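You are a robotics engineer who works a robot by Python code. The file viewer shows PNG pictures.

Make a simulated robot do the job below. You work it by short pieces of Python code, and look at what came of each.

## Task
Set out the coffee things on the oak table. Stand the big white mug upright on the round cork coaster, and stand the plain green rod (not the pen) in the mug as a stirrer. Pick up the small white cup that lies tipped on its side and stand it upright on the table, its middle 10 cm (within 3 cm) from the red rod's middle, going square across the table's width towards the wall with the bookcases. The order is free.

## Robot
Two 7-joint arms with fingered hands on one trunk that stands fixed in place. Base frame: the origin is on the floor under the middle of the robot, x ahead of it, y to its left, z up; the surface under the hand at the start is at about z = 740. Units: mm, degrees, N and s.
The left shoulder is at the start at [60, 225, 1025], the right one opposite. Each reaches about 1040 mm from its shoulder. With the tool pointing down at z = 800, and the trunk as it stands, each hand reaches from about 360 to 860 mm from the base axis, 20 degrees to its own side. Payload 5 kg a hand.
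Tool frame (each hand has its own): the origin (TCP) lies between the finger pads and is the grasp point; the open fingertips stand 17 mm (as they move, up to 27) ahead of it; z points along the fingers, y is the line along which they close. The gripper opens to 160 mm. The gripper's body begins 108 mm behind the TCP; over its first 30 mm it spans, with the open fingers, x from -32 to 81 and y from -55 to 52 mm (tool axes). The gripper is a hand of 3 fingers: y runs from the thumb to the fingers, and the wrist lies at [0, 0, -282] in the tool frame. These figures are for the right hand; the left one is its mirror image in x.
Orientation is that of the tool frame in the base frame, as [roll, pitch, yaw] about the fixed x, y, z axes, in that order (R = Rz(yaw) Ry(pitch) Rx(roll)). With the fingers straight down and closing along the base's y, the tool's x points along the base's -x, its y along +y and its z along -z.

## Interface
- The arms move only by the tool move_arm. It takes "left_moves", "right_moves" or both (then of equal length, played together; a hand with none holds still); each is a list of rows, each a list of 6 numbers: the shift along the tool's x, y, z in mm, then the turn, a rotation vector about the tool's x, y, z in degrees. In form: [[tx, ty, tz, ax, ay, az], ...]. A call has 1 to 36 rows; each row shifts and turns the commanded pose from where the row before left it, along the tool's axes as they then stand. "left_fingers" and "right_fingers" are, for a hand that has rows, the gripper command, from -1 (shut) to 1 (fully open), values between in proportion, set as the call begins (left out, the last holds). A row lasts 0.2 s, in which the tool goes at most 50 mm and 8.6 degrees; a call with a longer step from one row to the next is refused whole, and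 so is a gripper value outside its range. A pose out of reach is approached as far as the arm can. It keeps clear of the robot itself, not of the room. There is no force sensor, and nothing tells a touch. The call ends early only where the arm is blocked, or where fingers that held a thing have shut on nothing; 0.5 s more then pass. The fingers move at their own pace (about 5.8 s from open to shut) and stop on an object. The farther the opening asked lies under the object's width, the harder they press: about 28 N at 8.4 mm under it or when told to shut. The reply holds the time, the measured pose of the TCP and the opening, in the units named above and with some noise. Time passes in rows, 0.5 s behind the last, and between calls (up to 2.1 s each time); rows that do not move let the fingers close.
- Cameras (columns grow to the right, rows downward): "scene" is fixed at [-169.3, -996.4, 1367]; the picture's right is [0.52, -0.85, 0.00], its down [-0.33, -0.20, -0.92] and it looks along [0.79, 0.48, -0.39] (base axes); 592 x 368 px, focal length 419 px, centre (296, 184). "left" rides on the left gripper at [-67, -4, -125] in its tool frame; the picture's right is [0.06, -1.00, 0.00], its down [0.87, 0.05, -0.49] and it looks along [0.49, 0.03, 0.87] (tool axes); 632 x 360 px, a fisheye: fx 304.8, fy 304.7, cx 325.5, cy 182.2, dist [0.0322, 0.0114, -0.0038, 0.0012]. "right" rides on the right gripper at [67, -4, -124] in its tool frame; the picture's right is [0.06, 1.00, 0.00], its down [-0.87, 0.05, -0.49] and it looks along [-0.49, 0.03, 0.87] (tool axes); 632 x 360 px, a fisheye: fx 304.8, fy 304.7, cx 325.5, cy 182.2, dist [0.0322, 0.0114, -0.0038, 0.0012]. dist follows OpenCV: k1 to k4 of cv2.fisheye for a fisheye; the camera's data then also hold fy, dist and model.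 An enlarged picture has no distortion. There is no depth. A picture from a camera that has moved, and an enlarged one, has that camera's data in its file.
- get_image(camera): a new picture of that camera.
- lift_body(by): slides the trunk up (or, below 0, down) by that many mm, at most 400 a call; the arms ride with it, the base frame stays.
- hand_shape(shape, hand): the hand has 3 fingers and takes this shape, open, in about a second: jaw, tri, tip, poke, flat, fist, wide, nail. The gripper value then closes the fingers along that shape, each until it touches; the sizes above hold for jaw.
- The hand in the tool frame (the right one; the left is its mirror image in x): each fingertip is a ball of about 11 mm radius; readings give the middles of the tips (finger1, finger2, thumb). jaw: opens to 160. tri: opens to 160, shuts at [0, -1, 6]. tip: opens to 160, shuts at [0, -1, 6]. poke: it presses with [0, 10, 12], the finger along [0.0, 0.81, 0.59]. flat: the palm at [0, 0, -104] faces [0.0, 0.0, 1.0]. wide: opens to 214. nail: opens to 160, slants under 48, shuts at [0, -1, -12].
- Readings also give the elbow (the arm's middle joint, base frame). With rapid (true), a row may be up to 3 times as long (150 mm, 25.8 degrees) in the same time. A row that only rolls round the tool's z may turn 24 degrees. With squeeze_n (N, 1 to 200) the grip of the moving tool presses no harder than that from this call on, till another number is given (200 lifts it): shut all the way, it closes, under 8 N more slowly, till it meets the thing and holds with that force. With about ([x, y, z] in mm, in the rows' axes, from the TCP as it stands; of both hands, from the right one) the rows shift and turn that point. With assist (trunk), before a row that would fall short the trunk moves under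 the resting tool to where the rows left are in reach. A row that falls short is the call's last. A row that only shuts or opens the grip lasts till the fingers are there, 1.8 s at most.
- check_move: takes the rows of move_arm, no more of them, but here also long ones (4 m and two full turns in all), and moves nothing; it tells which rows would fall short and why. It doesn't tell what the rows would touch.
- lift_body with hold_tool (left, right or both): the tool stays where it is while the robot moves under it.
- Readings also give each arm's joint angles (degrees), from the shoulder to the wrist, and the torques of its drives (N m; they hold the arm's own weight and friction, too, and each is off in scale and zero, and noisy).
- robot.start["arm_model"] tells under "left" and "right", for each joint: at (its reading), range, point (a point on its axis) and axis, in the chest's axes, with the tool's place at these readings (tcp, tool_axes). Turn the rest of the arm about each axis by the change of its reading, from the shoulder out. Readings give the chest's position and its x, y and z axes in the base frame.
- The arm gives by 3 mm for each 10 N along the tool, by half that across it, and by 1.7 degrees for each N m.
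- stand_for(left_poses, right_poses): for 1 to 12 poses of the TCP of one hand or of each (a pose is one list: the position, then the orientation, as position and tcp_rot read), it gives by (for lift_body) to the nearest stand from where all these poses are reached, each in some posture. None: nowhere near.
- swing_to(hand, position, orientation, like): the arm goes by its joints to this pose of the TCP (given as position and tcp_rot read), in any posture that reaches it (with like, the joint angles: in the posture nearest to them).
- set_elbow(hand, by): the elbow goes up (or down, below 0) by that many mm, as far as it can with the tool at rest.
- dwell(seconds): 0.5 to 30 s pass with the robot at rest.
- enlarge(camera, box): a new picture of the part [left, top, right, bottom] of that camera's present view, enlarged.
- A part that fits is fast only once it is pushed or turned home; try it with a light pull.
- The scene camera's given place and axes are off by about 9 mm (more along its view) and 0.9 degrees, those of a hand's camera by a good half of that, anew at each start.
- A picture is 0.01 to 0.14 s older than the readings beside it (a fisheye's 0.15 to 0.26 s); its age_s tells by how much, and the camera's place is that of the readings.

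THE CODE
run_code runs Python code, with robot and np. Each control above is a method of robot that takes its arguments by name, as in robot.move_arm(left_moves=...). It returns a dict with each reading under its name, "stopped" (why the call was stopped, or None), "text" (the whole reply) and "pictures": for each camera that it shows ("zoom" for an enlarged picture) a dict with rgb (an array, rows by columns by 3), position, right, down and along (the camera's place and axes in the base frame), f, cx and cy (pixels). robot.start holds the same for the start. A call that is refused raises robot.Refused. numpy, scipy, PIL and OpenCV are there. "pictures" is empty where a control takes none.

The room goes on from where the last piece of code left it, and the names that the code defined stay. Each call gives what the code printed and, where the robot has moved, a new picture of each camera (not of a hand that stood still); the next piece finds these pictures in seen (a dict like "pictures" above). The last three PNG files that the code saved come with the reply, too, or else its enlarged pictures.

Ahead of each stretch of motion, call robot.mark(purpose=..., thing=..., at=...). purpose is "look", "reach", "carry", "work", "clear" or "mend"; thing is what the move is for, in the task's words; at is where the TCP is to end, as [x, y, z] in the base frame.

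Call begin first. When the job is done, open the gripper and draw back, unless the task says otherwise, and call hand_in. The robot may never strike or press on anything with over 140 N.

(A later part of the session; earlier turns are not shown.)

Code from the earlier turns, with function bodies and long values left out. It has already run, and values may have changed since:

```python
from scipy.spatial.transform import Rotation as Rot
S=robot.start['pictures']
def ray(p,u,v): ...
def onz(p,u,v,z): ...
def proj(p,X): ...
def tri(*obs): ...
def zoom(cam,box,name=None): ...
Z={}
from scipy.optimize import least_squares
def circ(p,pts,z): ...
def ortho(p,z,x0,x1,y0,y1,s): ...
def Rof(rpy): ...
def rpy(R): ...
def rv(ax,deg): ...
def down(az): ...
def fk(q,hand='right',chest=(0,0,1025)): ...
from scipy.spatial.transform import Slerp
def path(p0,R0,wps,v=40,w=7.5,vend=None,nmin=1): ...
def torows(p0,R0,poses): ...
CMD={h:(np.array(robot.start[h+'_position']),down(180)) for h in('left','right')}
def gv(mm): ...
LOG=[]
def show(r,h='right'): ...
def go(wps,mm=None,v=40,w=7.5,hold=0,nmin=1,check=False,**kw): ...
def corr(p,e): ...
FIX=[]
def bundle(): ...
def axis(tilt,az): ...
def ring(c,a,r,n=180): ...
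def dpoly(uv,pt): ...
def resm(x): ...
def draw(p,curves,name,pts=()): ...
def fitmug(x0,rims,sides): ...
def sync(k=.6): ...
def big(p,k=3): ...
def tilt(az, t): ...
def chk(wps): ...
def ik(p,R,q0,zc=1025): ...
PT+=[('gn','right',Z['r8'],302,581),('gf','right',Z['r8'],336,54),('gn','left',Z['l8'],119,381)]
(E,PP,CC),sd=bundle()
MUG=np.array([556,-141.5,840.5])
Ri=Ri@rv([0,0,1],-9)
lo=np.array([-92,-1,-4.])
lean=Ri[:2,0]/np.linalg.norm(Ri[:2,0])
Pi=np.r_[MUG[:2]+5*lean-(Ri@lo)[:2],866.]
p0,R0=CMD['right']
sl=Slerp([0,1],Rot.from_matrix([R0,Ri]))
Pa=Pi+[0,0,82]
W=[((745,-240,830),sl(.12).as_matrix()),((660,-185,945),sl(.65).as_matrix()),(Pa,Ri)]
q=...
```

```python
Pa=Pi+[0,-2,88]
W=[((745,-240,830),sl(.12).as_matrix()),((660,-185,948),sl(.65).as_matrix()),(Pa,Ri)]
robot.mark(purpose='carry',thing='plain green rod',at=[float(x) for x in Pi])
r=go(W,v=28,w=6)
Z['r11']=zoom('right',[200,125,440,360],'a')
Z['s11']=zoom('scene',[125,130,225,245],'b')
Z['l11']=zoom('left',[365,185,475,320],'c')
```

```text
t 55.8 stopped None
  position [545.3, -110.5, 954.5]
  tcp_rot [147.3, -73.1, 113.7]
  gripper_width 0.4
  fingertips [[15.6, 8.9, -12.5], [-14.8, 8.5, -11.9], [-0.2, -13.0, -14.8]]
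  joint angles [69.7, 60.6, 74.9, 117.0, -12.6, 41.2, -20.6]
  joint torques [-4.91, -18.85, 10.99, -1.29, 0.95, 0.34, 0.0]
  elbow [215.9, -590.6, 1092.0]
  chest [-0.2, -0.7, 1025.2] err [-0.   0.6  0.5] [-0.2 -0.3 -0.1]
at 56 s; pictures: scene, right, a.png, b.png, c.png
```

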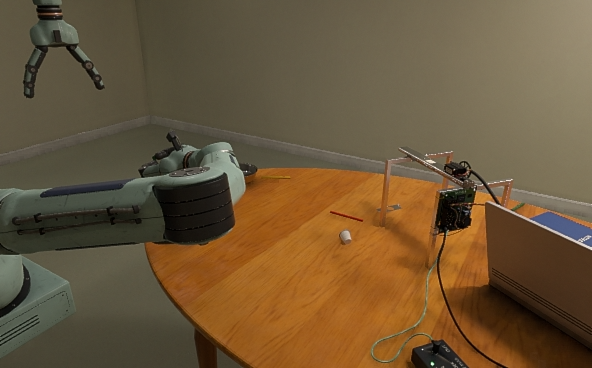

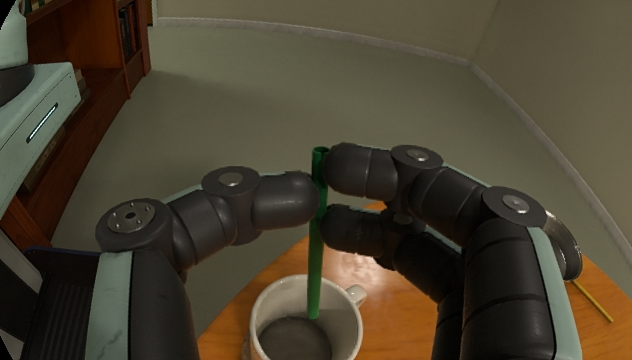

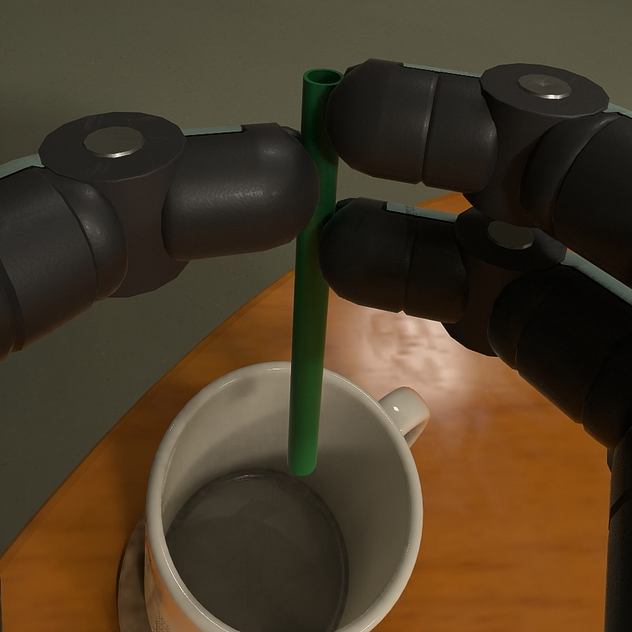

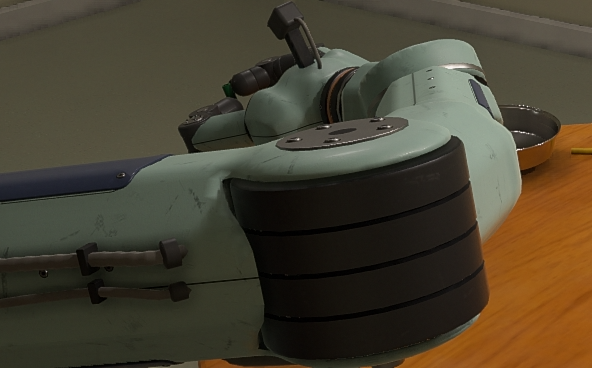

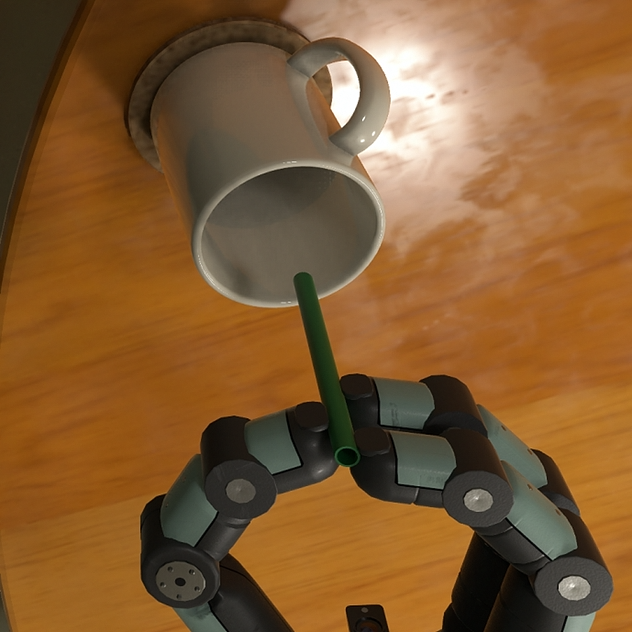

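```python
qr,ql=corr(Z['r11'],E['right']),corr(Z['l11'],E['left'])
pm=np.array(LOG[-1]['right_position']);Rm=Rof(LOG[-1]['right_tcp_rot'])
K={}
for n,a,b in(('lo',(302,468),(303,280)),('hi',(321,77),(347,456)),('fd',(545,87),(478,501)),('td',(113,142),(240,491))):
    X,e=tri((qr,*a),(ql,*b));K[n]=Rm.T@(X-pm);print(n,X,e,K[n])
qf=corr(seen['right'],E['right'])
for n,a,b in(('fp',(516,204),(573,588)),('tp',(131,216),(180,582))):
    X,e=tri((qf,*a),(ql,*b));K[n]=Rm.T@(X-pm);print(n,X,e,K[n])
for z in(836,839,842): print(z,circ(qr,[(145,512),(270,362),(423,510),(380,403),(190,400),(385,615)],z)[0],circ(ql,[(192,243),(385,220),(295,159),(275,307)],z)[0])
def seg(a,b,r): return [(np.array(a)+(np.array(b)-np.array(a))*t,r) for t in np.linspace(0,1,8)]
H=seg([-15,9,-12],[-15,*K['fd'][1:]],11)+seg([-15,*K['fd'][1:]],[-15,*K['fp'][1:]],15)+seg([-15,*K['fp'][1:]],[-15,35,-105],13)+seg([0,-13,-14],[0,*K['td'][1:]],12)+seg([0,*K['td'][1:]],[0,*K['tp'][1:]],17)
rg=ring(MUG-[0,0,1.5],np.array([0,0,1.]),38.5)
for dz in(0,-2,-4,-6): print(dz,min(np.linalg.norm(rg-(Pi+[0,-2,dz]+Ri@c),axis=1).min()-r_-2.2 for c,r_ in H))
```

```text
lo [ 553.7 -142.2  867.4] [2.5, 2.5] [-92.7  -1.2  -7.5]
hi [ 541.6 -111.2  975. ] [4.6, 4.6] [19.8 -0.4 -6.3]
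fd [ 574.8 -126.   990. ] [4.2, 4.2] [ 26.4  36.5 -18.4]
td [ 505.3 -125.3  967.8] [3.6, 3.6] [ 13.5 -35.  -24.2]
fp [ 593.8 -160.4 1002.3] [3.4, 3.4] [ 26.8  61.7 -51. ]
tp [ 475.5 -152.3  976.4] [2.5, 2.5] [ 17.9 -59.2 -57.2]
836 [ 554.  -136.8   41.9] [ 557.7 -147.5   41.2]
839 [ 553.3 -137.8   41.3] [ 557.6 -144.6   40.9]
842 [ 552.7 -138.8   40.7] [ 557.5 -141.8   40.6]
0 9.670395428551775
-2 8.009397955109225
-4 6.401045316498048
-6 4.612829212068614
at 56 s; pictures: none, as the robot has not moved
```

```python
r=go([(Pi+[1,0,-4],Ri)],v=16)
Z['l12']=zoom('left',[365,185,475,320],'c')
```

```text
t 57.9 stopped None
  position [544.9, -107.8, 860.8]
  tcp_rot [147.9, -73.3, 113.2]
  gripper_width 0.4
  fingertips [[15.6, 8.9, -12.5], [-14.8, 8.5, -11.9], [-0.2, -13.0, -14.8]]
  joint angles [69.0, 69.9, 66.8, 114.9, -18.6, 39.1, -25.5]
  joint torques [-4.78, -19.62, 10.79, 0.66, 0.87, 0.41, 0.01]
  elbow [230.0, -591.3, 1027.6]
  chest [-0.4, -0.1, 1027.2] err [-1.4  1.3 -1.2] [-0.1 -0.  -0. ]
at 58 s; pictures: scene, right, c.png
```

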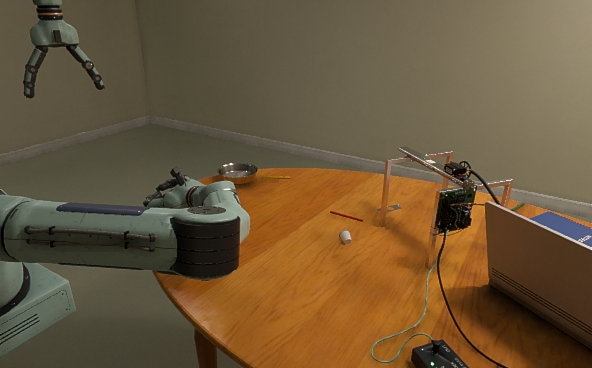

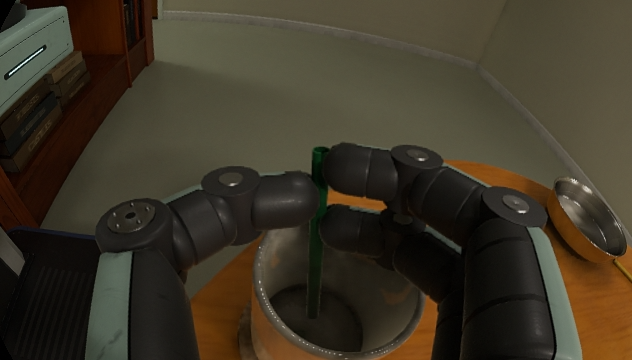

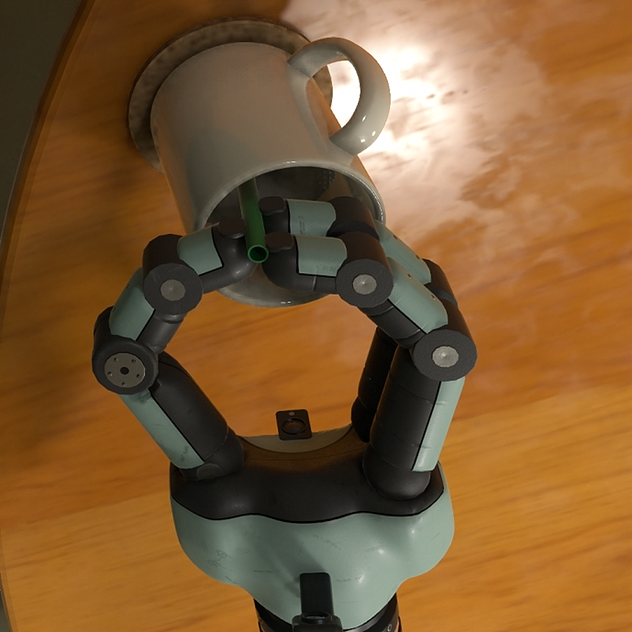

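```python
robot.mark(purpose='clear',thing='plain green rod',at=[float(x) for x in CMD['right'][0]])
r=go([],mm=24,hold=1)
Z['l13']=zoom('left',[365,185,475,320],'c')
```

```text
t 59.3 stopped None
  position [544.9, -108.0, 860.9]
  tcp_rot [147.9, -73.2, 113.2]
  gripper_width 22.3
  fingertips [[15.5, 22.1, -12.2], [-14.7, 22.2, -11.5], [-0.4, -24.0, -13.1]]
  joint angles [69.0, 69.8, 66.8, 114.9, -18.6, 39.1, -25.4]
  joint torques [-4.79, -19.0, 11.19, 0.74, 0.94, 0.37, 0.01]
  elbow [230.0, -591.3, 1027.6]
  chest [-0.4, -0.2, 1027.2] err [-1.4  1.1 -1.1] [-0.2 -0.1 -0. ]
at 59 s; pictures: scene, right, c.png
```

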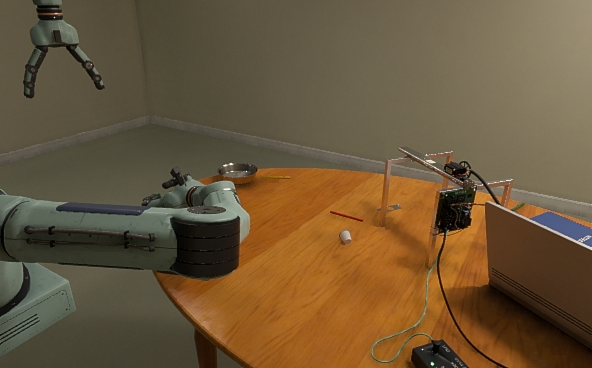

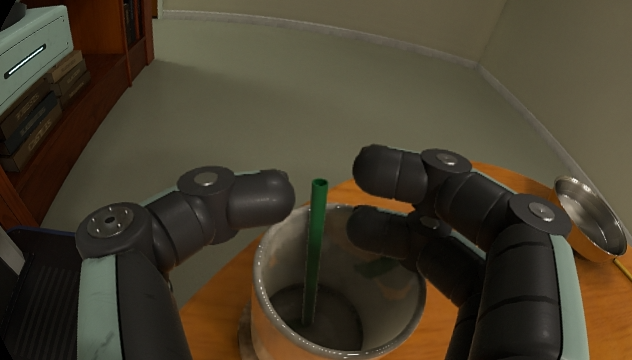

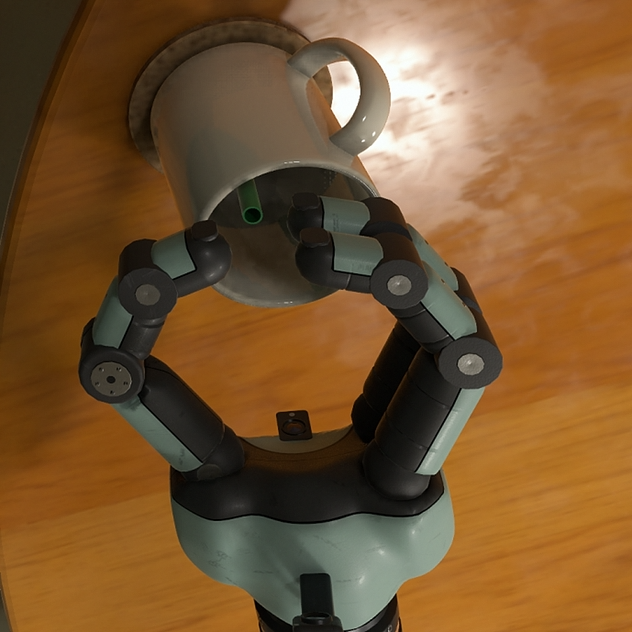

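```python
def fitcup(x0,obs,free=None):
    # x: base xyz, tilt, az, H, rb, rt, rf
    x0=np.array(x0,float);free=list(range(9)) if free is None else free
    def res(y):
        x=x0.copy();x[free]=y;b=x[:3];a=axis(x[3],x[4]);H,rb,rt,rf=x[5:9];o=[]
        for p,kind,pts in obs:
            k=((b-p['position'])@p['along'])/p['f'] if p.get('model')!='fisheye' else np.linalg.norm(b-p['position'])/p['f']
            if kind=='side':
                uv=np.vstack([proj(p,ring(b,a,rb)),proj(p,ring(b+a*H,a,rt))])
                from scipy.spatial import ConvexHull
                hv=ConvexHull(uv).vertices;uv=uv[np.r_[hv,hv[0]]]
            else: uv=proj(p,{'base':ring(b,a,rb),'fl':ring(b+a*H,a,rf),'in':ring(b+a*H,a,rt-.6)}[kind])
            o+=[dpoly(uv,np.array(q,float))*k for q in pts]
        return o
    f=least_squares(res,x0[free]);x=x0.copy();x[free]=f.x;print(x,'rms',np.sqrt(np.mean(f.fun**2)).round(2));return x
A,B,C_=[corr(Z[k],E['right']) for k in('r_cup','r1_cup','r4_cup')]
OB=[(A,'base',[(154,193),(202,149),(172,165),(184,177)]),(A,'fl',[(282,203),(252,243),(220,271)]),(A,'side',[(180,232),(240,179),(200,263),(270,202)]),
(B,'base',[(136,381),(235,440),(180,420)]),(B,'fl',[(242,246),(340,281),(340,309),(438,345)]),(B,'side',[(190,322),(245,263),(320,392),(400,347)]),
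(C_,'base',[(158,440),(220,458),(290,442)]),(C_,'fl',[(161,296),(340,236),(437,266),(250,323),(230,253)]),(C_,'in',[(186,291),(408,266),(340,244),(260,314)]),(C_,'side',[(176,318),(162,410),(385,311),(310,420)])]
CUP=fitcup([764,-596,751,76,45,30,12,16.3,19.5],OB)
for i in range(3): fitcup(CUP,[o for o in OB if o[0] is (A,B,C_)[i]],[0,1,4])
qs=corr(S['scene'],E['scene'])
leg=onz(qs,1148/3,679/3,738.5);leg2=onz(qs,1288/3,801/3,738.5);print('legs',leg,leg2)
print('leg top',tri((qs,1163/3,484/3),(corr(S['right'],E['right']),700/3,1040/3)))
```

```text
[ 764.2 -595.2  752.    77.2   44.4   29.7    9.9   14.4   17.2] rms 0.37
[ 763.7 -594.6  752.    77.2   43.    29.7    9.9   14.4   17.2] rms 0.47
[ 764.  -595.3  752.    77.2   44.6   29.7    9.9   14.4   17.2] rms 0.23
[ 764.4 -595.3  752.    77.2   44.5   29.7    9.9   14.4   17.2] rms 0.12
legs [ 920.6 -639.3  738.5] [ 783.4 -818.4  738.5]
leg top (array([ 915.7, -635.7,  950.6]), [0.8, 0.8])
at 59 s; pictures: none, as the robot has not moved
```

```python
TZ=738.3
def grasp(CUP,rho,th,h=18,zt=15):
    b=CUP[:3];a=axis(CUP[3],CUP[4]);u=axis(90,CUP[4]);w=np.cross(u,[0,0,1.]);n=np.cross(w,a)
    rc=CUP[6]+(CUP[7]-CUP[6])*h/CUP[5];c=b+a*h
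    rT,rF=rc+11.7,rc+10.5
    eT=np.arcsin((TZ+zt-c[2])/rT/n[2]);T=c+rT*(-w*np.cos(eT)+n*np.sin(eT))
    eF=np.radians(2*rho)+eT;F=c+rF*(w*np.cos(eF)+n*np.sin(eF))
    d=np.linalg.norm(F-T);p=(F-T)/d;z0=np.cross(a,p)
    z=z0*np.cos(np.radians(th))-a*np.sin(np.radians(th));ap=np.cross(p,z)
    g=np.arcsin(15/d);x=ap*np.cos(g)-p*np.sin(g);y=np.cross(z,x);R=np.array([x,y,z]).T
    dy=d*np.cos(g);P=T-R@np.array([0,-dy/2-.6,5.4])
    return P,R,dict(eT=np.degrees(eT).round(1),eF=np.degrees(eF).round(1),open=round(dy-22.2,1),zF=round(F[2]-TZ,1),zF1=round((F+30*x)[2]-TZ,1),wr=round(np.linalg.norm(P-282*z-[60,-225,1026]),1))
C2=CUP.copy();C2[:3]=[767,-597.5,748];C2[3]=76.2
for rho,th in((12,18),(15,22),(15,25),(17,25),(17,28),(19,30),(21,33)):
    P,R,i=grasp(C2,rho,th);print(rho,th,P,{k:float(v) for k,v in i.items()},end=' ')
    chk([(CMD['right'][0]+[0,-20,60],Ri),(P-70*R[:,2],R),(P,R)])
```

```text
12 18 [ 781.1 -577.8  762.2] {'eT': 2.4, 'eF': 26.4, 'open': 21.3, 'zF': 24.0, 'zF1': 20.2, 'wr': 760.3} every row is in reach
15 22 [ 780.8 -577.3  762.6] {'eT': 2.4, 'eF': 32.4, 'open': 20.5, 'zF': 26.0, 'zF1': 19.9, 'wr': 757.1} every row is in reach
15 25 [ 781.  -577.2  762.2] {'eT': 2.4, 'eF': 32.4, 'open': 20.5, 'zF': 26.0, 'zF1': 18.5, 'wr': 764.7} right hand would fall short: row 3 (row 3: the arm is stretched; short by 23.0 mm and 0.0 degrees; no clear posture reaches the last pose from here; it does with the tool turned by [4.0, -14.0, 4.0] degrees about the base axes; with assist the robot looks for a place from which the rows are in reach)
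17 25 [ 780.5 -576.9  762.7] {'eT': 2.4, 'eF': 36.4, 'open': 20.0, 'zF': 27.3, 'zF1': 19.6, 'wr': 756.8} every row is in reach
17 28 [ 780.8 -576.9  762.3] {'eT': 2.4, 'eF': 36.4, 'open': 20.0, 'zF': 27.3, 'zF1': 18.2, 'wr': 765.0} right hand would fall short: row 3 (row 3: the arm is stretched; short by 24.0 mm and 0.0 degrees; no clear posture reaches the last pose from here; it does with the tool turned by [3.0, -14.0, 5.0] degrees about the base axes; with assist the robot looks for a place from which the rows are in reach)
19 30 [ 780.4 -576.6  762.6] {'eT': 2.4, 'eF': 40.4, 'open': 19.4, 'zF': 28.6, 'zF1': 18.3, 'wr': 763.3} every row is in reach
21 33 [ 780.1 -576.3  762.7] {'eT': 2.4, 'eF': 44.4, 'open': 18.7, 'zF': 29.7, 'zF1': 17.9, 'wr': 765.3} right hand would fall short: row 3 (row 3: the arm is stretched; short by 24.0 mm and 0.0 degrees; no clear posture reaches the last pose from here; it does with the tool turned by [3.0, -13.0, 6.0] degrees about the base axes; with assist the robot looks for a place from which the rows are in reach)
at 59 s; pictures: scene
```

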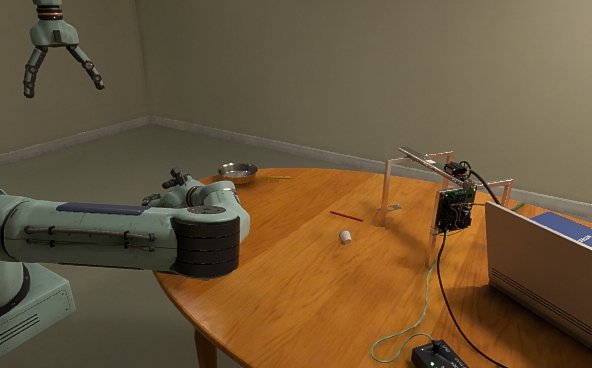

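```python
P,R,i=grasp(C2,16.5,22);print(P,i)
p0,R0=CMD['right']
p1=p0+[2,-18,48]
Ppre=P-55*R[:,2]
sl=Slerp([0,1],Rot.from_matrix([R0,R]))
W=[((640,-300,915),sl(.45).as_matrix()),(P-105*R[:,2]+[-8,14,0],sl(.95).as_matrix()),(Ppre,R)]
c=robot.check_move(right_moves=torows(p0,R0,[(p1,R0)]+path(p1,R0,W,28,5)));print(c['text'])
assert 'every row is in reach' in c['text']
robot.mark(purpose='clear',thing='plain green rod',at=[float(x) for x in p1])
r=go([(p1,R0)],v=22)
robot.mark(purpose='reach',thing='small white cup',at=[float(x) for x in P])
r=robot.hand_shape(shape='jaw',hand='right')
r=go(W,mm=44,v=28,w=5)
```

```text
[ 780.4 -577.1  763. ] {'eT': np.float64(2.4), 'eF': np.float64(35.4), 'open': np.float64(20.1), 'zF': np.float64(27.0), 'zF1': np.float64(20.7), 'wr': np.float64(751.0)}
every row is in reach
right fingertips at the last pose, as now bent (base frame): [[802.0, -555.0, 830.0], [787.0, -580.0, 836.0], [755.0, -545.0, 824.0]]
t 60.5 stopped None
  position [547.7, -126.7, 910.4]
  tcp_rot [147.9, -73.1, 113.0]
  gripper_width 22.8
  fingertips [[15.5, 22.1, -12.2], [-14.7, 22.2, -11.5], [-0.4, -24.0, -13.1]]
  joint angles [70.5, 65.0, 71.2, 114.8, -16.4, 43.0, -24.1]
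  joint torques [-5.33, -19.02, 10.88, -0.4, 1.02, 0.36, 0.05]
  elbow [216.5, -594.4, 1063.4]
  chest [-0.4, -0.2, 1027.2] err [-0.6  0.4  0.4] [-0.3 -0.1 -0.2]
t 66.5 stopped None
  position [776.3, -559.7, 816.5]
  tcp_rot [167.9, 12.1, 57.9]
  gripper_width 44.4
  fingertips [[14.9, 33.0, 6.3], [-15.1, 32.3, 5.8], [-0.7, -33.8, 4.2]]
  joint angles [20.8, 62.9, 11.9, 34.9, -71.6, 85.5, -0.6]
  joint torques [-8.8, -30.89, 3.05, -8.15, -0.48, -0.41, 0.06]
  elbow [412.4, -394.1, 1120.8]
  chest [-0.2, 0.5, 1025.9] err [-0.2  1.5  1. ] [0.2 0.2 0.3]
at 66 s; pictures: scene, right
```

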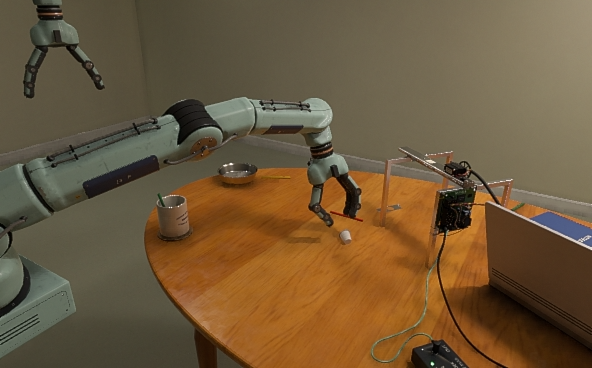

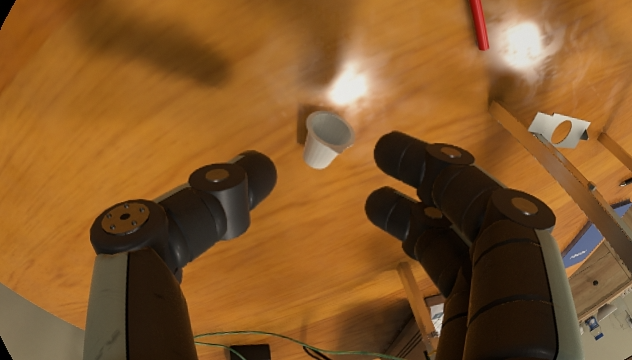

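```python
V14=dict(seen);r14=LOG[-1]
Z['r14']=zoom('right',[285,97,370,182],'a')
Z['s14']=zoom('scene',[305,195,385,250],'b')
Z['r14b']=zoom('right',[455,10,535,120],'c')
print(Z['r14']['position'],fk(r14['right_joint angles'],chest=r14['chest position'])[0])
```

```text
[ 797.8 -468.5  920.4] [ 775.7 -558.7  816.1]
at 66 s; pictures: a.png, b.png, c.png
```

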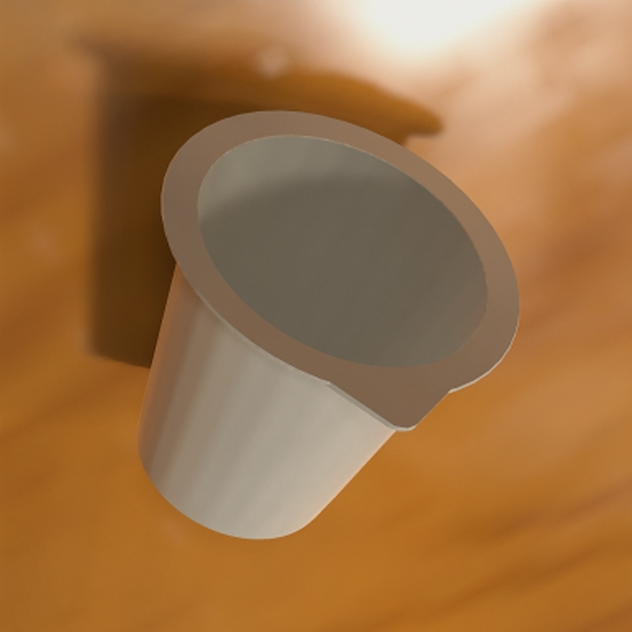

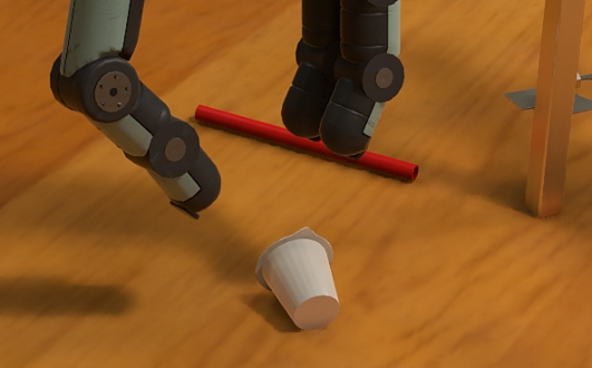

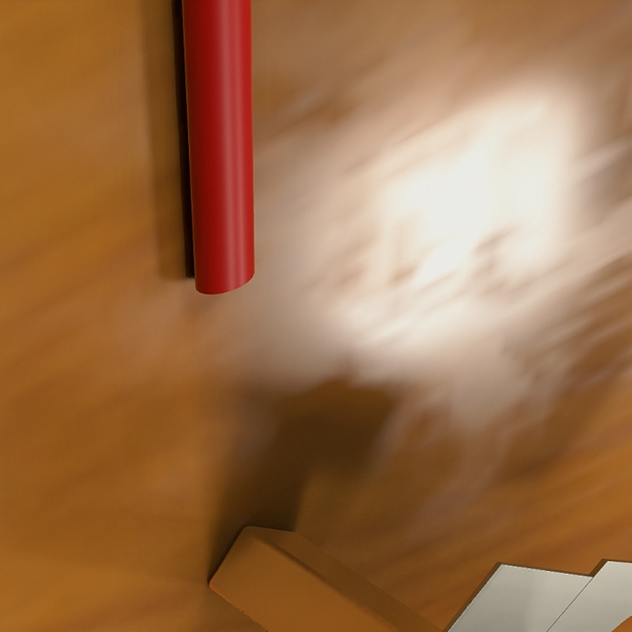

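```python
pm=(np.array(r14['right_position'])+fk(r14['right_joint angles'],chest=r14['chest position'])[0])/2;Rm=Rof(r14['right_tcp_rot'])
for t,(u,v) in zip(r14['right_fingertips'],[(305,115),(344,132),(194,186)]): FIX.append((pm+Rm@np.array(t),'scene',Z['s14'],u,v,1.0))
PT+=[('ct','right',Z['r14'],342,250),('ra','right',Z['r14b'],225,280),('cb','scene',Z['s14'],317,312)]
(E,PP,CC),sd=bundle();print(E,PP,CC,sep='\n')
for X,c,p,u,v,sg in FIX[-5:]: print(proj(corr(p,E[c]),X)[0]-[u,v])
A2,B2,C3,D=[corr(Z[k],E['right']) for k in('r_cup','r1_cup','r4_cup','r14')];SS=corr(Z['s14'],E['scene'])
mp={id(A):A2,id(B):B2,id(C_):C3}
OBo=[(mp[id(o[0])],)+o[1:] for o in OB]
OD=[(D,'fl',[(161,200),(280,110),(520,305),(420,157),(490,372),(250,342),(190,282),(195,135)]),(D,'in',[(198,207),(295,135),(487,295),(390,367),(260,317)]),(D,'base',[(140,455),(180,510),(258,539),(305,525)]),(D,'side',[(175,270),(143,420),(390,436),(325,507)])]
OS=[(SS,'base',[(296,314),(339,308),(320,295),(312,330)]),(SS,'fl',[(256,275),(333,254),(275,243)]),(SS,'side',[(270,287),(296,323),(330,268),(338,300)])]
CUP=fitcup(CUP,OBo+OD+OS);x2=fitcup(CUP,OD+OS);x3=fitcup(CUP,OD+OBo)
for x in(CUP,x2,x3):
    a=axis(x[3],x[4]);print('lowest',ring(x[:3],a,x[6])[:,2].min(),ring(x[:3]+a*x[5],a,x[8])[:,2].min())
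```

```text
cost 30.535270222694933 195
{'right': array([-2.1, -5.6,  0.2, -0.5,  0.3,  0.1]), 'left': array([ 3.1,  2.4,  6.9,  0.3, -0. ,  0.4]), 'scene': array([-1.8,  0.2,  4.4, -0.7, -0.1, -0.7])}
{'cb': array([ 764.1, -595.7,  752.2]), 'ct': array([ 784.9, -574.5,  758.9]), 'gf': array([ 782.2, -250.2,  743.1]), 'gn': array([ 670.2, -239.2,  743.1]), 'ra': array([ 908.1, -578.8,  743.3]), 'rb': array([ 910.5, -465.8,  743.1])}
{'co': array([ 555.6, -141.9,  743.4,   50.1]), 'rim': array([ 500.1, -410.2,  834.7,   40.5])}
[ 0.3 -0.6]
[ 1.1 -0.7]
[1.3 0.5]
[-0.3 -0.6]
[-1.  -2.9]
[ 764.5 -595.7  751.6   77.1   44.6   29.8    9.7   14.4   17.1] rms 0.58
[ 765.2 -595.6  750.9   77.4   45.7   29.2    9.7   14.2   17. ] rms 0.36
[ 764.3 -595.4  751.8   77.1   44.3   29.8    9.6   14.4   17.1] rms 0.6
lowest 742.1131176562841 741.5840324886453
lowest 741.4293251631964 740.653707520184
lowest 742.4630387872388 741.82100046655
at 66 s; pictures: none, as the robot has not moved
```

```python
C2=np.array([764.9,-595.6,751.2,77,45.2,29.5,9.7,14.3,17.1]);TZ=741
P,R,i=grasp(C2,16,23,h=18,zt=14.8);print(P,i)
def cuppts(x):
    a=axis(x[3],x[4]);return np.vstack([ring(x[:3]+a*h,a,x[6]+(x[7]-x[6])*h/x[5],60) for h in np.linspace(0,x[5],16)]+[ring(x[:3]+a*x[5],a,x[8],90)])
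cp=cuppts(C2)
def gaps(P,R,mm,cp=cp):
    T=[P+R@np.array(t) for t in([15,mm/2+10.6,6],[-15,mm/2+10.6,6],[0,-mm/2-11.8,4.8])]
    return [round(float(np.linalg.norm(cp-t,axis=1).min()-r_),1) for t,r_ in zip(T,(10.5,10.5,11.7))],'thumb z',round(T[2][2]-TZ,1)
for d in(30,20,10,0): print(d,gaps(P+[0,0,2.5]-d*R[:,2],R,36))
for mm in(24,20,17,14): print(mm,gaps(P,R,mm))
robot.mark(purpose='reach',thing='small white cup',at=[float(x) for x in P])
off=np.array([.2,-1,-.3])
r=go([(P+off+[0,0,2.5],R)],mm=36,v=10)
Z['r15']=zoom('right',[255,125,395,265],'a')
Z['s15']=zoom('scene',[315,210,381,255],'b')
```

```text
[ 778.5 -574.9  765.2] {'eT': np.float64(1.3), 'eF': np.float64(33.3), 'open': np.float64(20.3), 'zF': np.float64(26.6), 'zF1': np.float64(19.4), 'wr': np.float64(753.2)}
30 ([21.9, 19.0, 20.1], 'thumb z', np.float64(44.9))
20 ([15.9, 12.3, 13.8], 'thumb z', np.float64(35.4))
10 ([11.1, 7.6, 9.5], 'thumb z', np.float64(25.9))
0 ([7.1, 6.0, 7.8], 'thumb z', np.float64(16.3))
24 ([4.4, 1.4, 1.9], 'thumb z', np.float64(15.0))
20 ([3.9, -0.3, -0.1], 'thumb z', np.float64(15.4))
17 ([3.6, -1.4, -1.5], 'thumb z', np.float64(15.7))
14 ([3.6, -2.7, -2.9], 'thumb z', np.float64(16.0))
t 68.4 stopped None
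  position [779.5, -573.9, 768.3]
  tcp_rot [168.4, 13.7, 58.5]
  gripper_width 36.9
  fingertips [[15.1, 29.0, 6.5], [-14.7, 27.1, 6.2], [-0.3, -29.6, 4.9]]
  joint angles [21.4, 70.2, 10.4, 26.2, -71.5, 85.7, -4.2]
  joint torques [-9.49, -31.48, 2.07, -7.95, -0.52, -0.44, 0.11]
  elbow [427.7, -389.0, 1075.1]
  chest [-0.4, 0.6, 1025.9] err [0.8 2.  0.9] [-0.  -0.1  0.1]
at 68 s; pictures: scene, right, a.png, b.png
```

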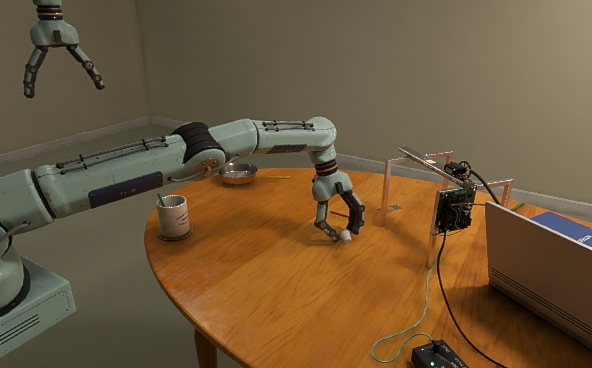

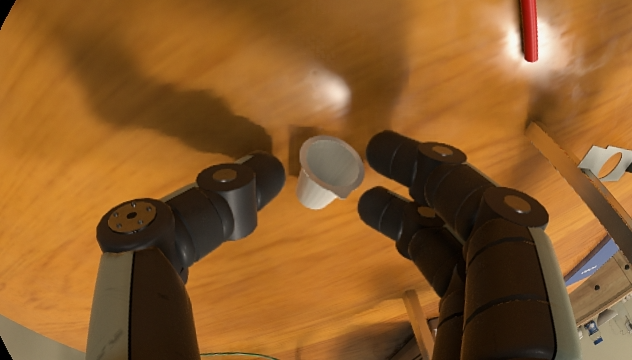

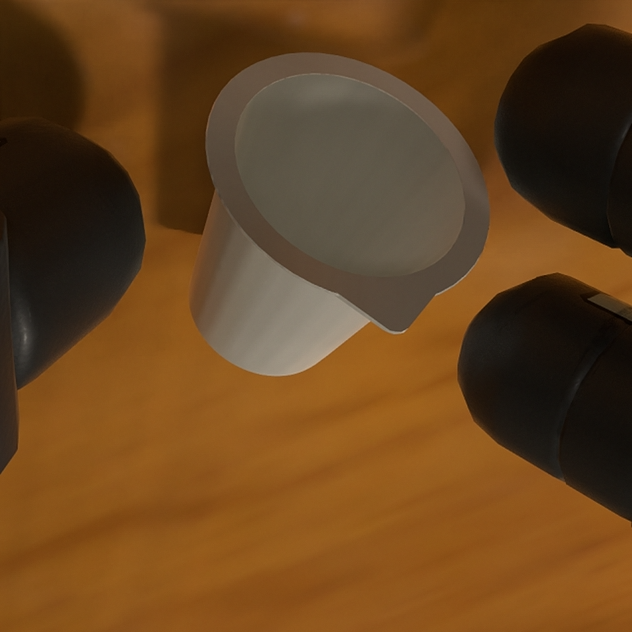

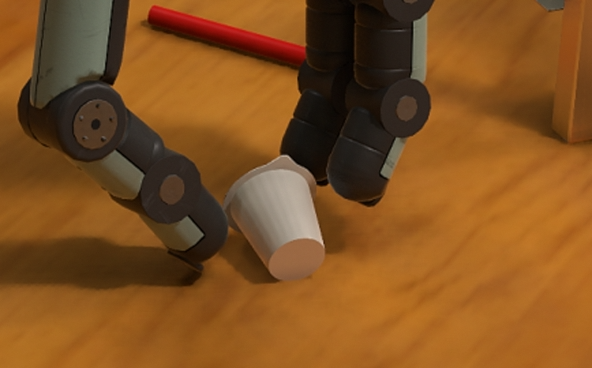

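```python
D=corr(Z['r15'],E['right']);SS=corr(Z['s15'],E['scene'])
OD=[(D,'fl',[(206,145),(305,52),(490,205),(420,98),(470,265),(270,256),(220,198),(235,80)]),(D,'in',[(235,150),(315,73),(465,200),(380,277)]),(D,'base',[(190,300),(215,352),(275,376),(310,366)]),(D,'side',[(213,198),(194,270),(367,324),(330,352)])]
OS=[(SS,'base',[(269,262),(325,253),(300,238),(290,280)]),(SS,'fl',[(224,210),(316,185),(250,171)]),(SS,'side',[(240,228),(268,270),(314,203),(323,242)])]
x=fitcup(C2,OD+OS);a=axis(x[3],x[4]);u=axis(90,x[4]);w=np.cross(u,[0,0,1.]);n=np.cross(w,a)
r=LOG[-1];pm=np.array(r['right_position']);Rm=Rof(r['right_tcp_rot'])
for t,A_,B_ in zip(r['right_fingertips'],[(600,132),(556,372),(33,232)],[(310,154),(357,172),(194,229)]):
    X,e=tri((D,*A_),(SS,*B_));M=np.array([a,w,n]);print('seen',M@(X-x[:3]),e,'read',M@(pm+Rm@t-x[:3]))
print('tool y in cup axes',M@Rm[:,1]*10)
```

```text
[ 764.5 -595.4  751.1   77.5   45.4   28.9   10.    14.5   17. ] rms 0.59
seen [46.2 20.7  4.1] [0.3, 0.3] read [48.5 21.2  2.7]
seen [20.3 26.8 18. ] [0.2, 0.2] read [22.  25.9 15.7]
seen [ 15.9 -32.4   4.4] [0.8, 0.8] read [ 17.8 -31.1   3.1]
tool y in cup axes [3.  9.4 1.3]
at 68 s; pictures: none, as the robot has not moved
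```

```python
p0,R0=CMD['right']
r=go([(p0+[0,0,-3],R0)],mm=15,v=4,hold=6,squeeze_n=5)
Z['r16']=zoom('right',[255,125,395,265],'a')
Z['s16']=zoom('scene',[315,210,381,255],'b')
```

```text
t 71.3 stopped None
  position [778.4, -575.2, 765.6]
  tcp_rot [168.4, 13.8, 58.6]
  gripper_width 14.0
  fingertips [[15.5, 15.0, 5.9], [-14.7, 18.4, 7.1], [0.5, -17.8, 5.3]]
  joint angles [21.5, 70.1, 10.4, 26.8, -71.4, 85.1, -3.7]
  joint torques [-9.47, -29.72, 2.18, -7.18, -0.18, -0.15, 0.04]
  elbow [428.5, -389.3, 1074.0]
  chest [-0.4, 0.6, 1025.9] err [-0.3  0.7  1.2] [-0.1 -0.1  0.2]
at 71 s; pictures: scene, right, a.png, b.png
```

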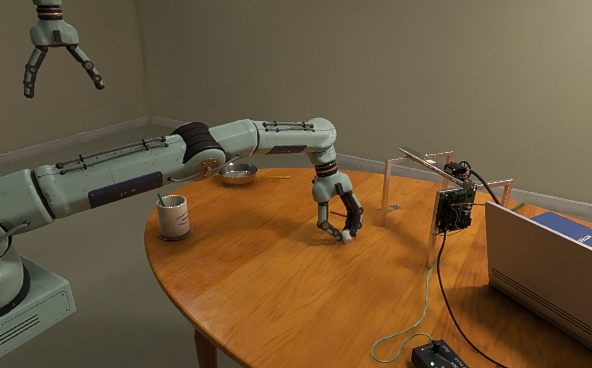

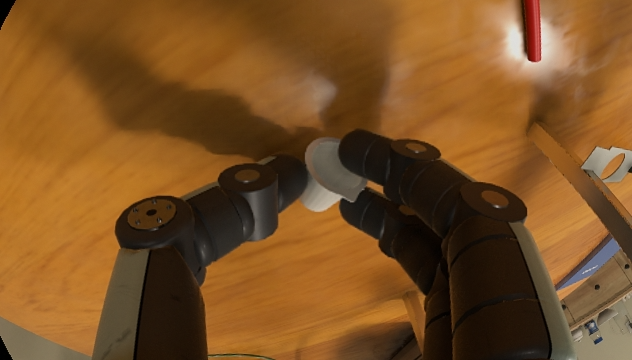

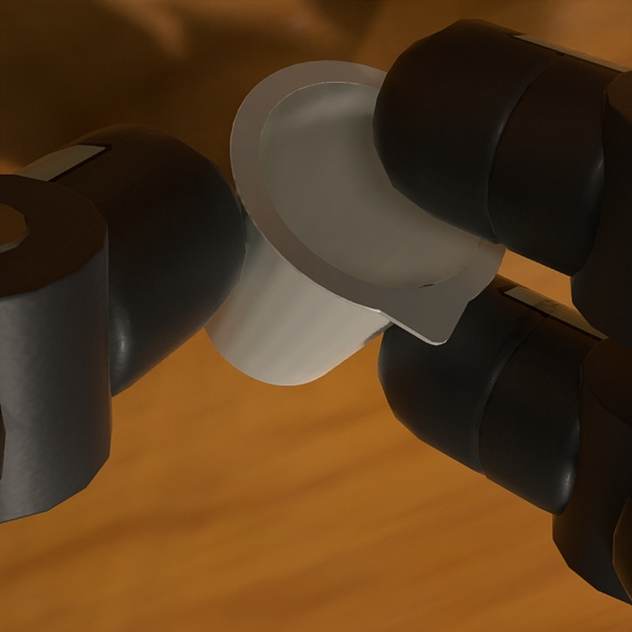

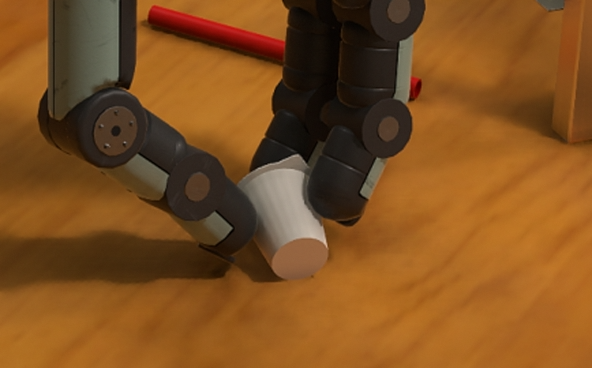

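```python
robot.mark(purpose='carry',thing='small white cup',at=[809,-517,765])
p0,R0=CMD['right']
r=go([(p0+[-6,3,30],R0)],v=8)
Z['r17']=zoom('right',[255,125,395,265],'a')
Z['s17']=zoom('scene',[312,200,378,245],'b')
```

```text
t 73.1 stopped None
  position [773.1, -570.7, 795.3]
  tcp_rot [168.6, 13.6, 58.5]
  gripper_width 14.1
  fingertips [[14.9, 16.0, 5.6], [-14.7, 18.4, 7.1], [0.3, -18.5, 4.3]]
  joint angles [22.0, 65.7, 14.0, 32.2, -75.3, 86.5, -2.1]
  joint torques [-9.63, -30.25, 2.56, -8.2, -0.4, -0.28, 0.03]
  elbow [419.0, -397.5, 1103.2]
  chest [-0.7, 0.9, 1025.4] err [0.4 2.2 0.9] [ 0.2 -0.   0.1]
at 73 s; pictures: scene, right, a.png, b.png
```

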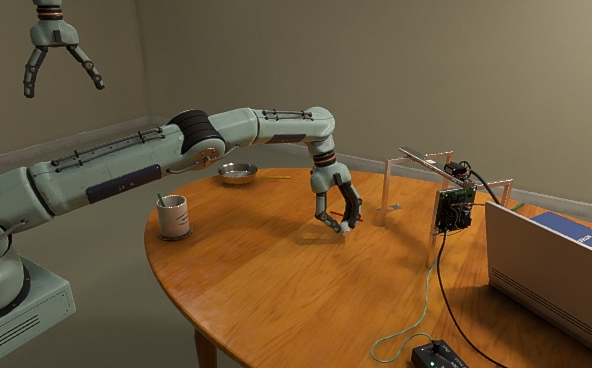

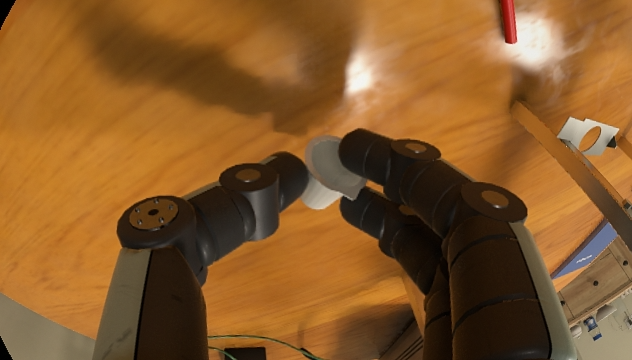

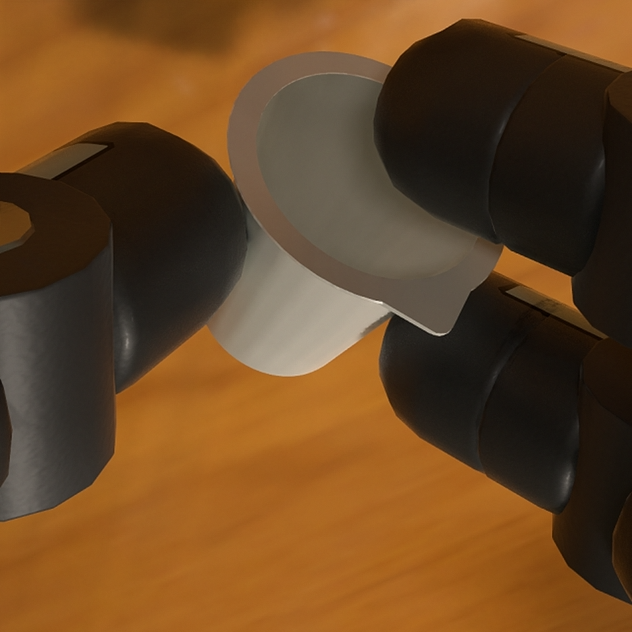

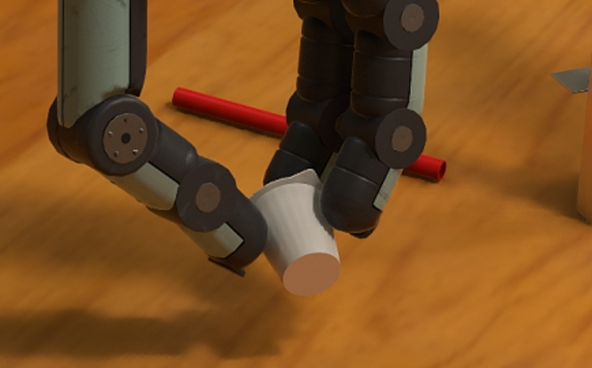

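```python
D=corr(Z['r17'],E['right']);SS=corr(Z['s17'],E['scene'])
OD=[(D,'fl',[(227,145),(322,51),(385,63),(495,265),(290,256),(241,198),(255,78),(350,291)]),(D,'in',[(257,150),(332,73),(395,279),(300,237)]),(D,'base',[(210,328),(238,361),(290,377),(320,368)]),(D,'side',[(383,323),(340,355)])]
OS=[(SS,'base',[(283,278),(340,267),(315,253),(305,296)]),(SS,'fl',[(255,193),(320,182),(272,181)]),(SS,'side',[(266,258),(282,285),(334,235),(339,258)])]
x0=np.array([*(x[:3]+[-5,3,30]),77,46,29.3,9.8,14.4,17.05])
xc=fitcup(x0,OD+OS,[0,1,2,3,4]);fitcup(x0,OD,[0,1,2,3,4])
r=LOG[-1];pm=np.array(r['right_position']);Rm=Rof(r['right_tcp_rot'])
bT=Rm.T@(xc[:3]-pm);aT=Rm.T@axis(xc[3],xc[4]);print('base',bT,'axis',aT*100,'phi',np.degrees(np.arccos(-aT[2])))
def onx(p,u,v,X):
    O,d=ray(p,u,v);O=Rm.T@(O-pm);d=Rm.T@d;return O+d*(X-O[0])/d[0]
qf=corr(seen['right'],E['right'])
print(onx(qf,245,175,13.5),onx(SS,205,201,-13.5),onx(qf,151,212,16),onx(SS,125,134,-16),onx(SS,402,138,-27))
print('radii',np.linalg.norm(onx(SS,205,201,-13.5)-onx(SS,205,231,-13.5)),np.linalg.norm(onx(SS,125,134,-16)-onx(SS,125,170,-16)))
ex=np.array([1.,0,0])
parts={'thumbDIP':ring(onx(SS,205,201,-13.5),ex,12.5),'thumbPIP':ring(onx(SS,125,134,-16),ex,15),'f2DIP':ring(onx(SS,402,138,-27),ex,11),'body':np.array([[-35,-57,-104],[-35,57,-104]])}
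def clear(up):
    z0=(ring(bT,aT,9.8)@up).min()
    o={k:round(float((v@up).min()-z0),1) for k,v in parts.items()}
    for k,t,r_ in zip(('f2','th'),r['right_fingertips'][1:],(10.5,11.7)): o[k]=round(float(np.array(t)@up-r_-z0),1)
    o['wrist']=round(float(-282*up[2]-z0));return o
print(clear(aT))
```

```text
[ 760.6 -591.9  778.4   76.8   46.2   29.3    9.8   14.4   17.1] rms 0.69
[ 759.1 -591.2  777.8   76.8   43.4   29.3    9.8   14.4   17.1] rms 0.19
base [-20.   -3.9  21.9] axis [ 87.1  29.2 -39.5] phi 66.72187325767771
[ 13.5 -33.1 -20.3] [-13.5 -31.4 -16.4] [ 16.  -56.8 -50.9] [-16.  -54.3 -51.5] [-27.   39.3 -12. ]
radii 10.270631840392745 12.061195295366192
{'thumbDIP': 6.6, 'thumbPIP': 10.4, 'f2DIP': 14.5, 'body': 21.2, 'f2': 6.4, 'th': 8.6, 'wrist': 139}
at 73 s; pictures: none, as the robot has not moved
```

```python
aT=Rm.T@axis(76.8,44.6);bT=Rm.T@(np.array([760,-591.6,778.2])-pm)
GOAL=np.array([809.6,-517.6,741.])
def place(az,aT,bT,dz):
    f=np.array([0,0,1.])-aT*aT[2];f/=np.linalg.norm(f)
    Mt=np.array([f,np.cross(aT,f),aT]).T;F=axis(90,az);Mw=np.array([F,np.cross([0,0,1.],F),[0,0,1.]]).T
    R=Mw@Mt.T;return GOAL+[0,0,dz]-R@bT,R
p0,R0=CMD['right']
for az in(10,20,30):
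    Pp,Rp=place(az,aT,bT,16);sl=Slerp([0,1],Rot.from_matrix([R0,Rp]))
    W=[(np.array([785,-545,812]),sl(.5).as_matrix()),(Pp+[-3,-2,16],sl(.95).as_matrix()),(Pp,Rp)]
    q=np.array(LOG[-1]['right_joint angles']);Q=[]
    for p,R in path(p0,R0,W,14,5): q,e=ik(p,R,q);Q.append(q)
    print(az,Pp,np.array(Q)[::4],q,fk(q)[2][[3,5]],sep='\n');go(W,v=14,w=5,check=True)
```

```text
10
[ 797.1 -517.3  784.3]
[[ 23.2  64.2  15.3  34.9 -74.3  84.1   0.2]
 [ 34.6  53.3  26.5  57.1 -65.6  61.   18.8]
 [ 47.6  49.5  36.6  72.5 -57.1  36.4  31.9]
 [ 59.5  52.4  45.3  83.6 -50.4  11.7  40.7]
 [ 68.7  63.9  54.9  87.1 -49.7  -4.6  42.1]]
[ 69.2  65.3  55.6  86.9 -50.2  -5.2  41.9]
[[ 222.7 -593.3 1048.2]
 [ 541.5 -562.3  893.9]]
18 every row is in reach
right fingertips at the last pose, as now bent (base frame): [[812.0, -524.0, 801.0], [804.0, -538.0, 776.0], [796.0, -498.0, 777.0]]
20
[ 797.2 -519.5  784.3]
[[ 23.2  64.3  15.3  34.6 -74.3  84.3  -0.3]
 [ 35.   54.3  27.5  54.6 -64.3  63.5  13.1]
 [ 49.4  52.1  40.6  67.8 -53.6  42.9  18.6]
 [ 63.8  58.9  55.8  76.4 -45.2  26.3  16.4]
 [ 73.   74.8  70.8  77.8 -42.8  20.1   6.2]]
[ 73.3  76.3  71.7  77.4 -42.9  20.1   5. ]
[[ 208.1 -597.2  978. ]
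 [ 553.4 -608.2  893.9]]
18 every row is in reach
right fingertips at the last pose, as now bent (base frame): [[813.0, -523.0, 801.0], [808.0, -539.0, 775.0], [793.0, -501.0, 777.0]]
30
[ 797.7 -521.6  784.3]
[[ 23.2  64.4  15.3  34.2 -74.2  84.6  -0.8]
 [ 35.2  55.4  28.3  51.8 -63.3  66.3   7.4]
 [ 49.6  54.7  42.9  62.1 -51.2  50.4   6.4]
 [ 63.   62.9  59.2  67.2 -41.3  40.5  -2.5]
 [ 69.7  77.1  72.6  65.3 -36.2  39.9 -16.7]]
[ 69.8  78.3  73.3  64.7 -36.   40.2 -17.9]
[[ 231.6 -585.5  968.3]
 [ 573.  -651.3  893.9]]
18 every row is in reach
right fingertips at the last pose, as now bent (base frame): [[814.0, -522.0, 801.0], [812.0, -539.0, 776.0], [790.0, -504.0, 777.0]]
at 73 s; pictures: scene
```

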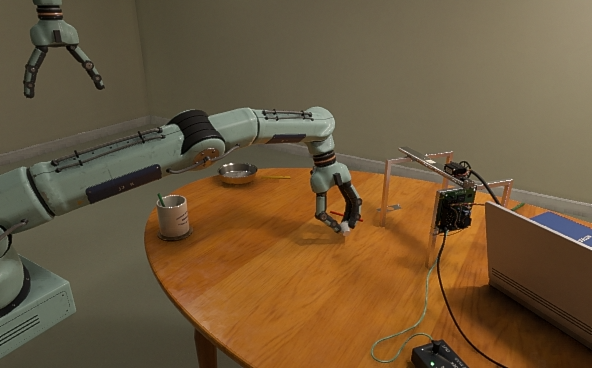

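```python
robot.mark(purpose='carry',thing='small white cup',at=[float(v) for v in place(30,aT,bT,0)[0]])
r=go(W,v=14,w=5)
Z['r18']=zoom('right',[255,125,395,265],'a')
Z['s18']=zoom('scene',[295,195,375,250],'b')
```

```text
t 77.2 stopped None
  position [797.9, -521.4, 785.5]
  tcp_rot [140.5, -59.9, 73.4]
  gripper_width 14.1
  fingertips [[14.9, 16.0, 5.6], [-14.7, 18.4, 7.1], [0.3, -18.5, 4.3]]
  joint angles [69.5, 77.4, 71.7, 64.8, -32.7, 39.4, -19.5]
  joint torques [-5.79, -27.48, 11.03, -0.03, 0.98, -0.06, 0.02]
  elbow [232.1, -585.7, 970.9]
  chest [-0.7, 0.6, 1025.4] err [0.2 0.2 1.2] [-0.  -0.2 -0.2]
at 77 s; pictures: scene, right, a.png, b.png
```

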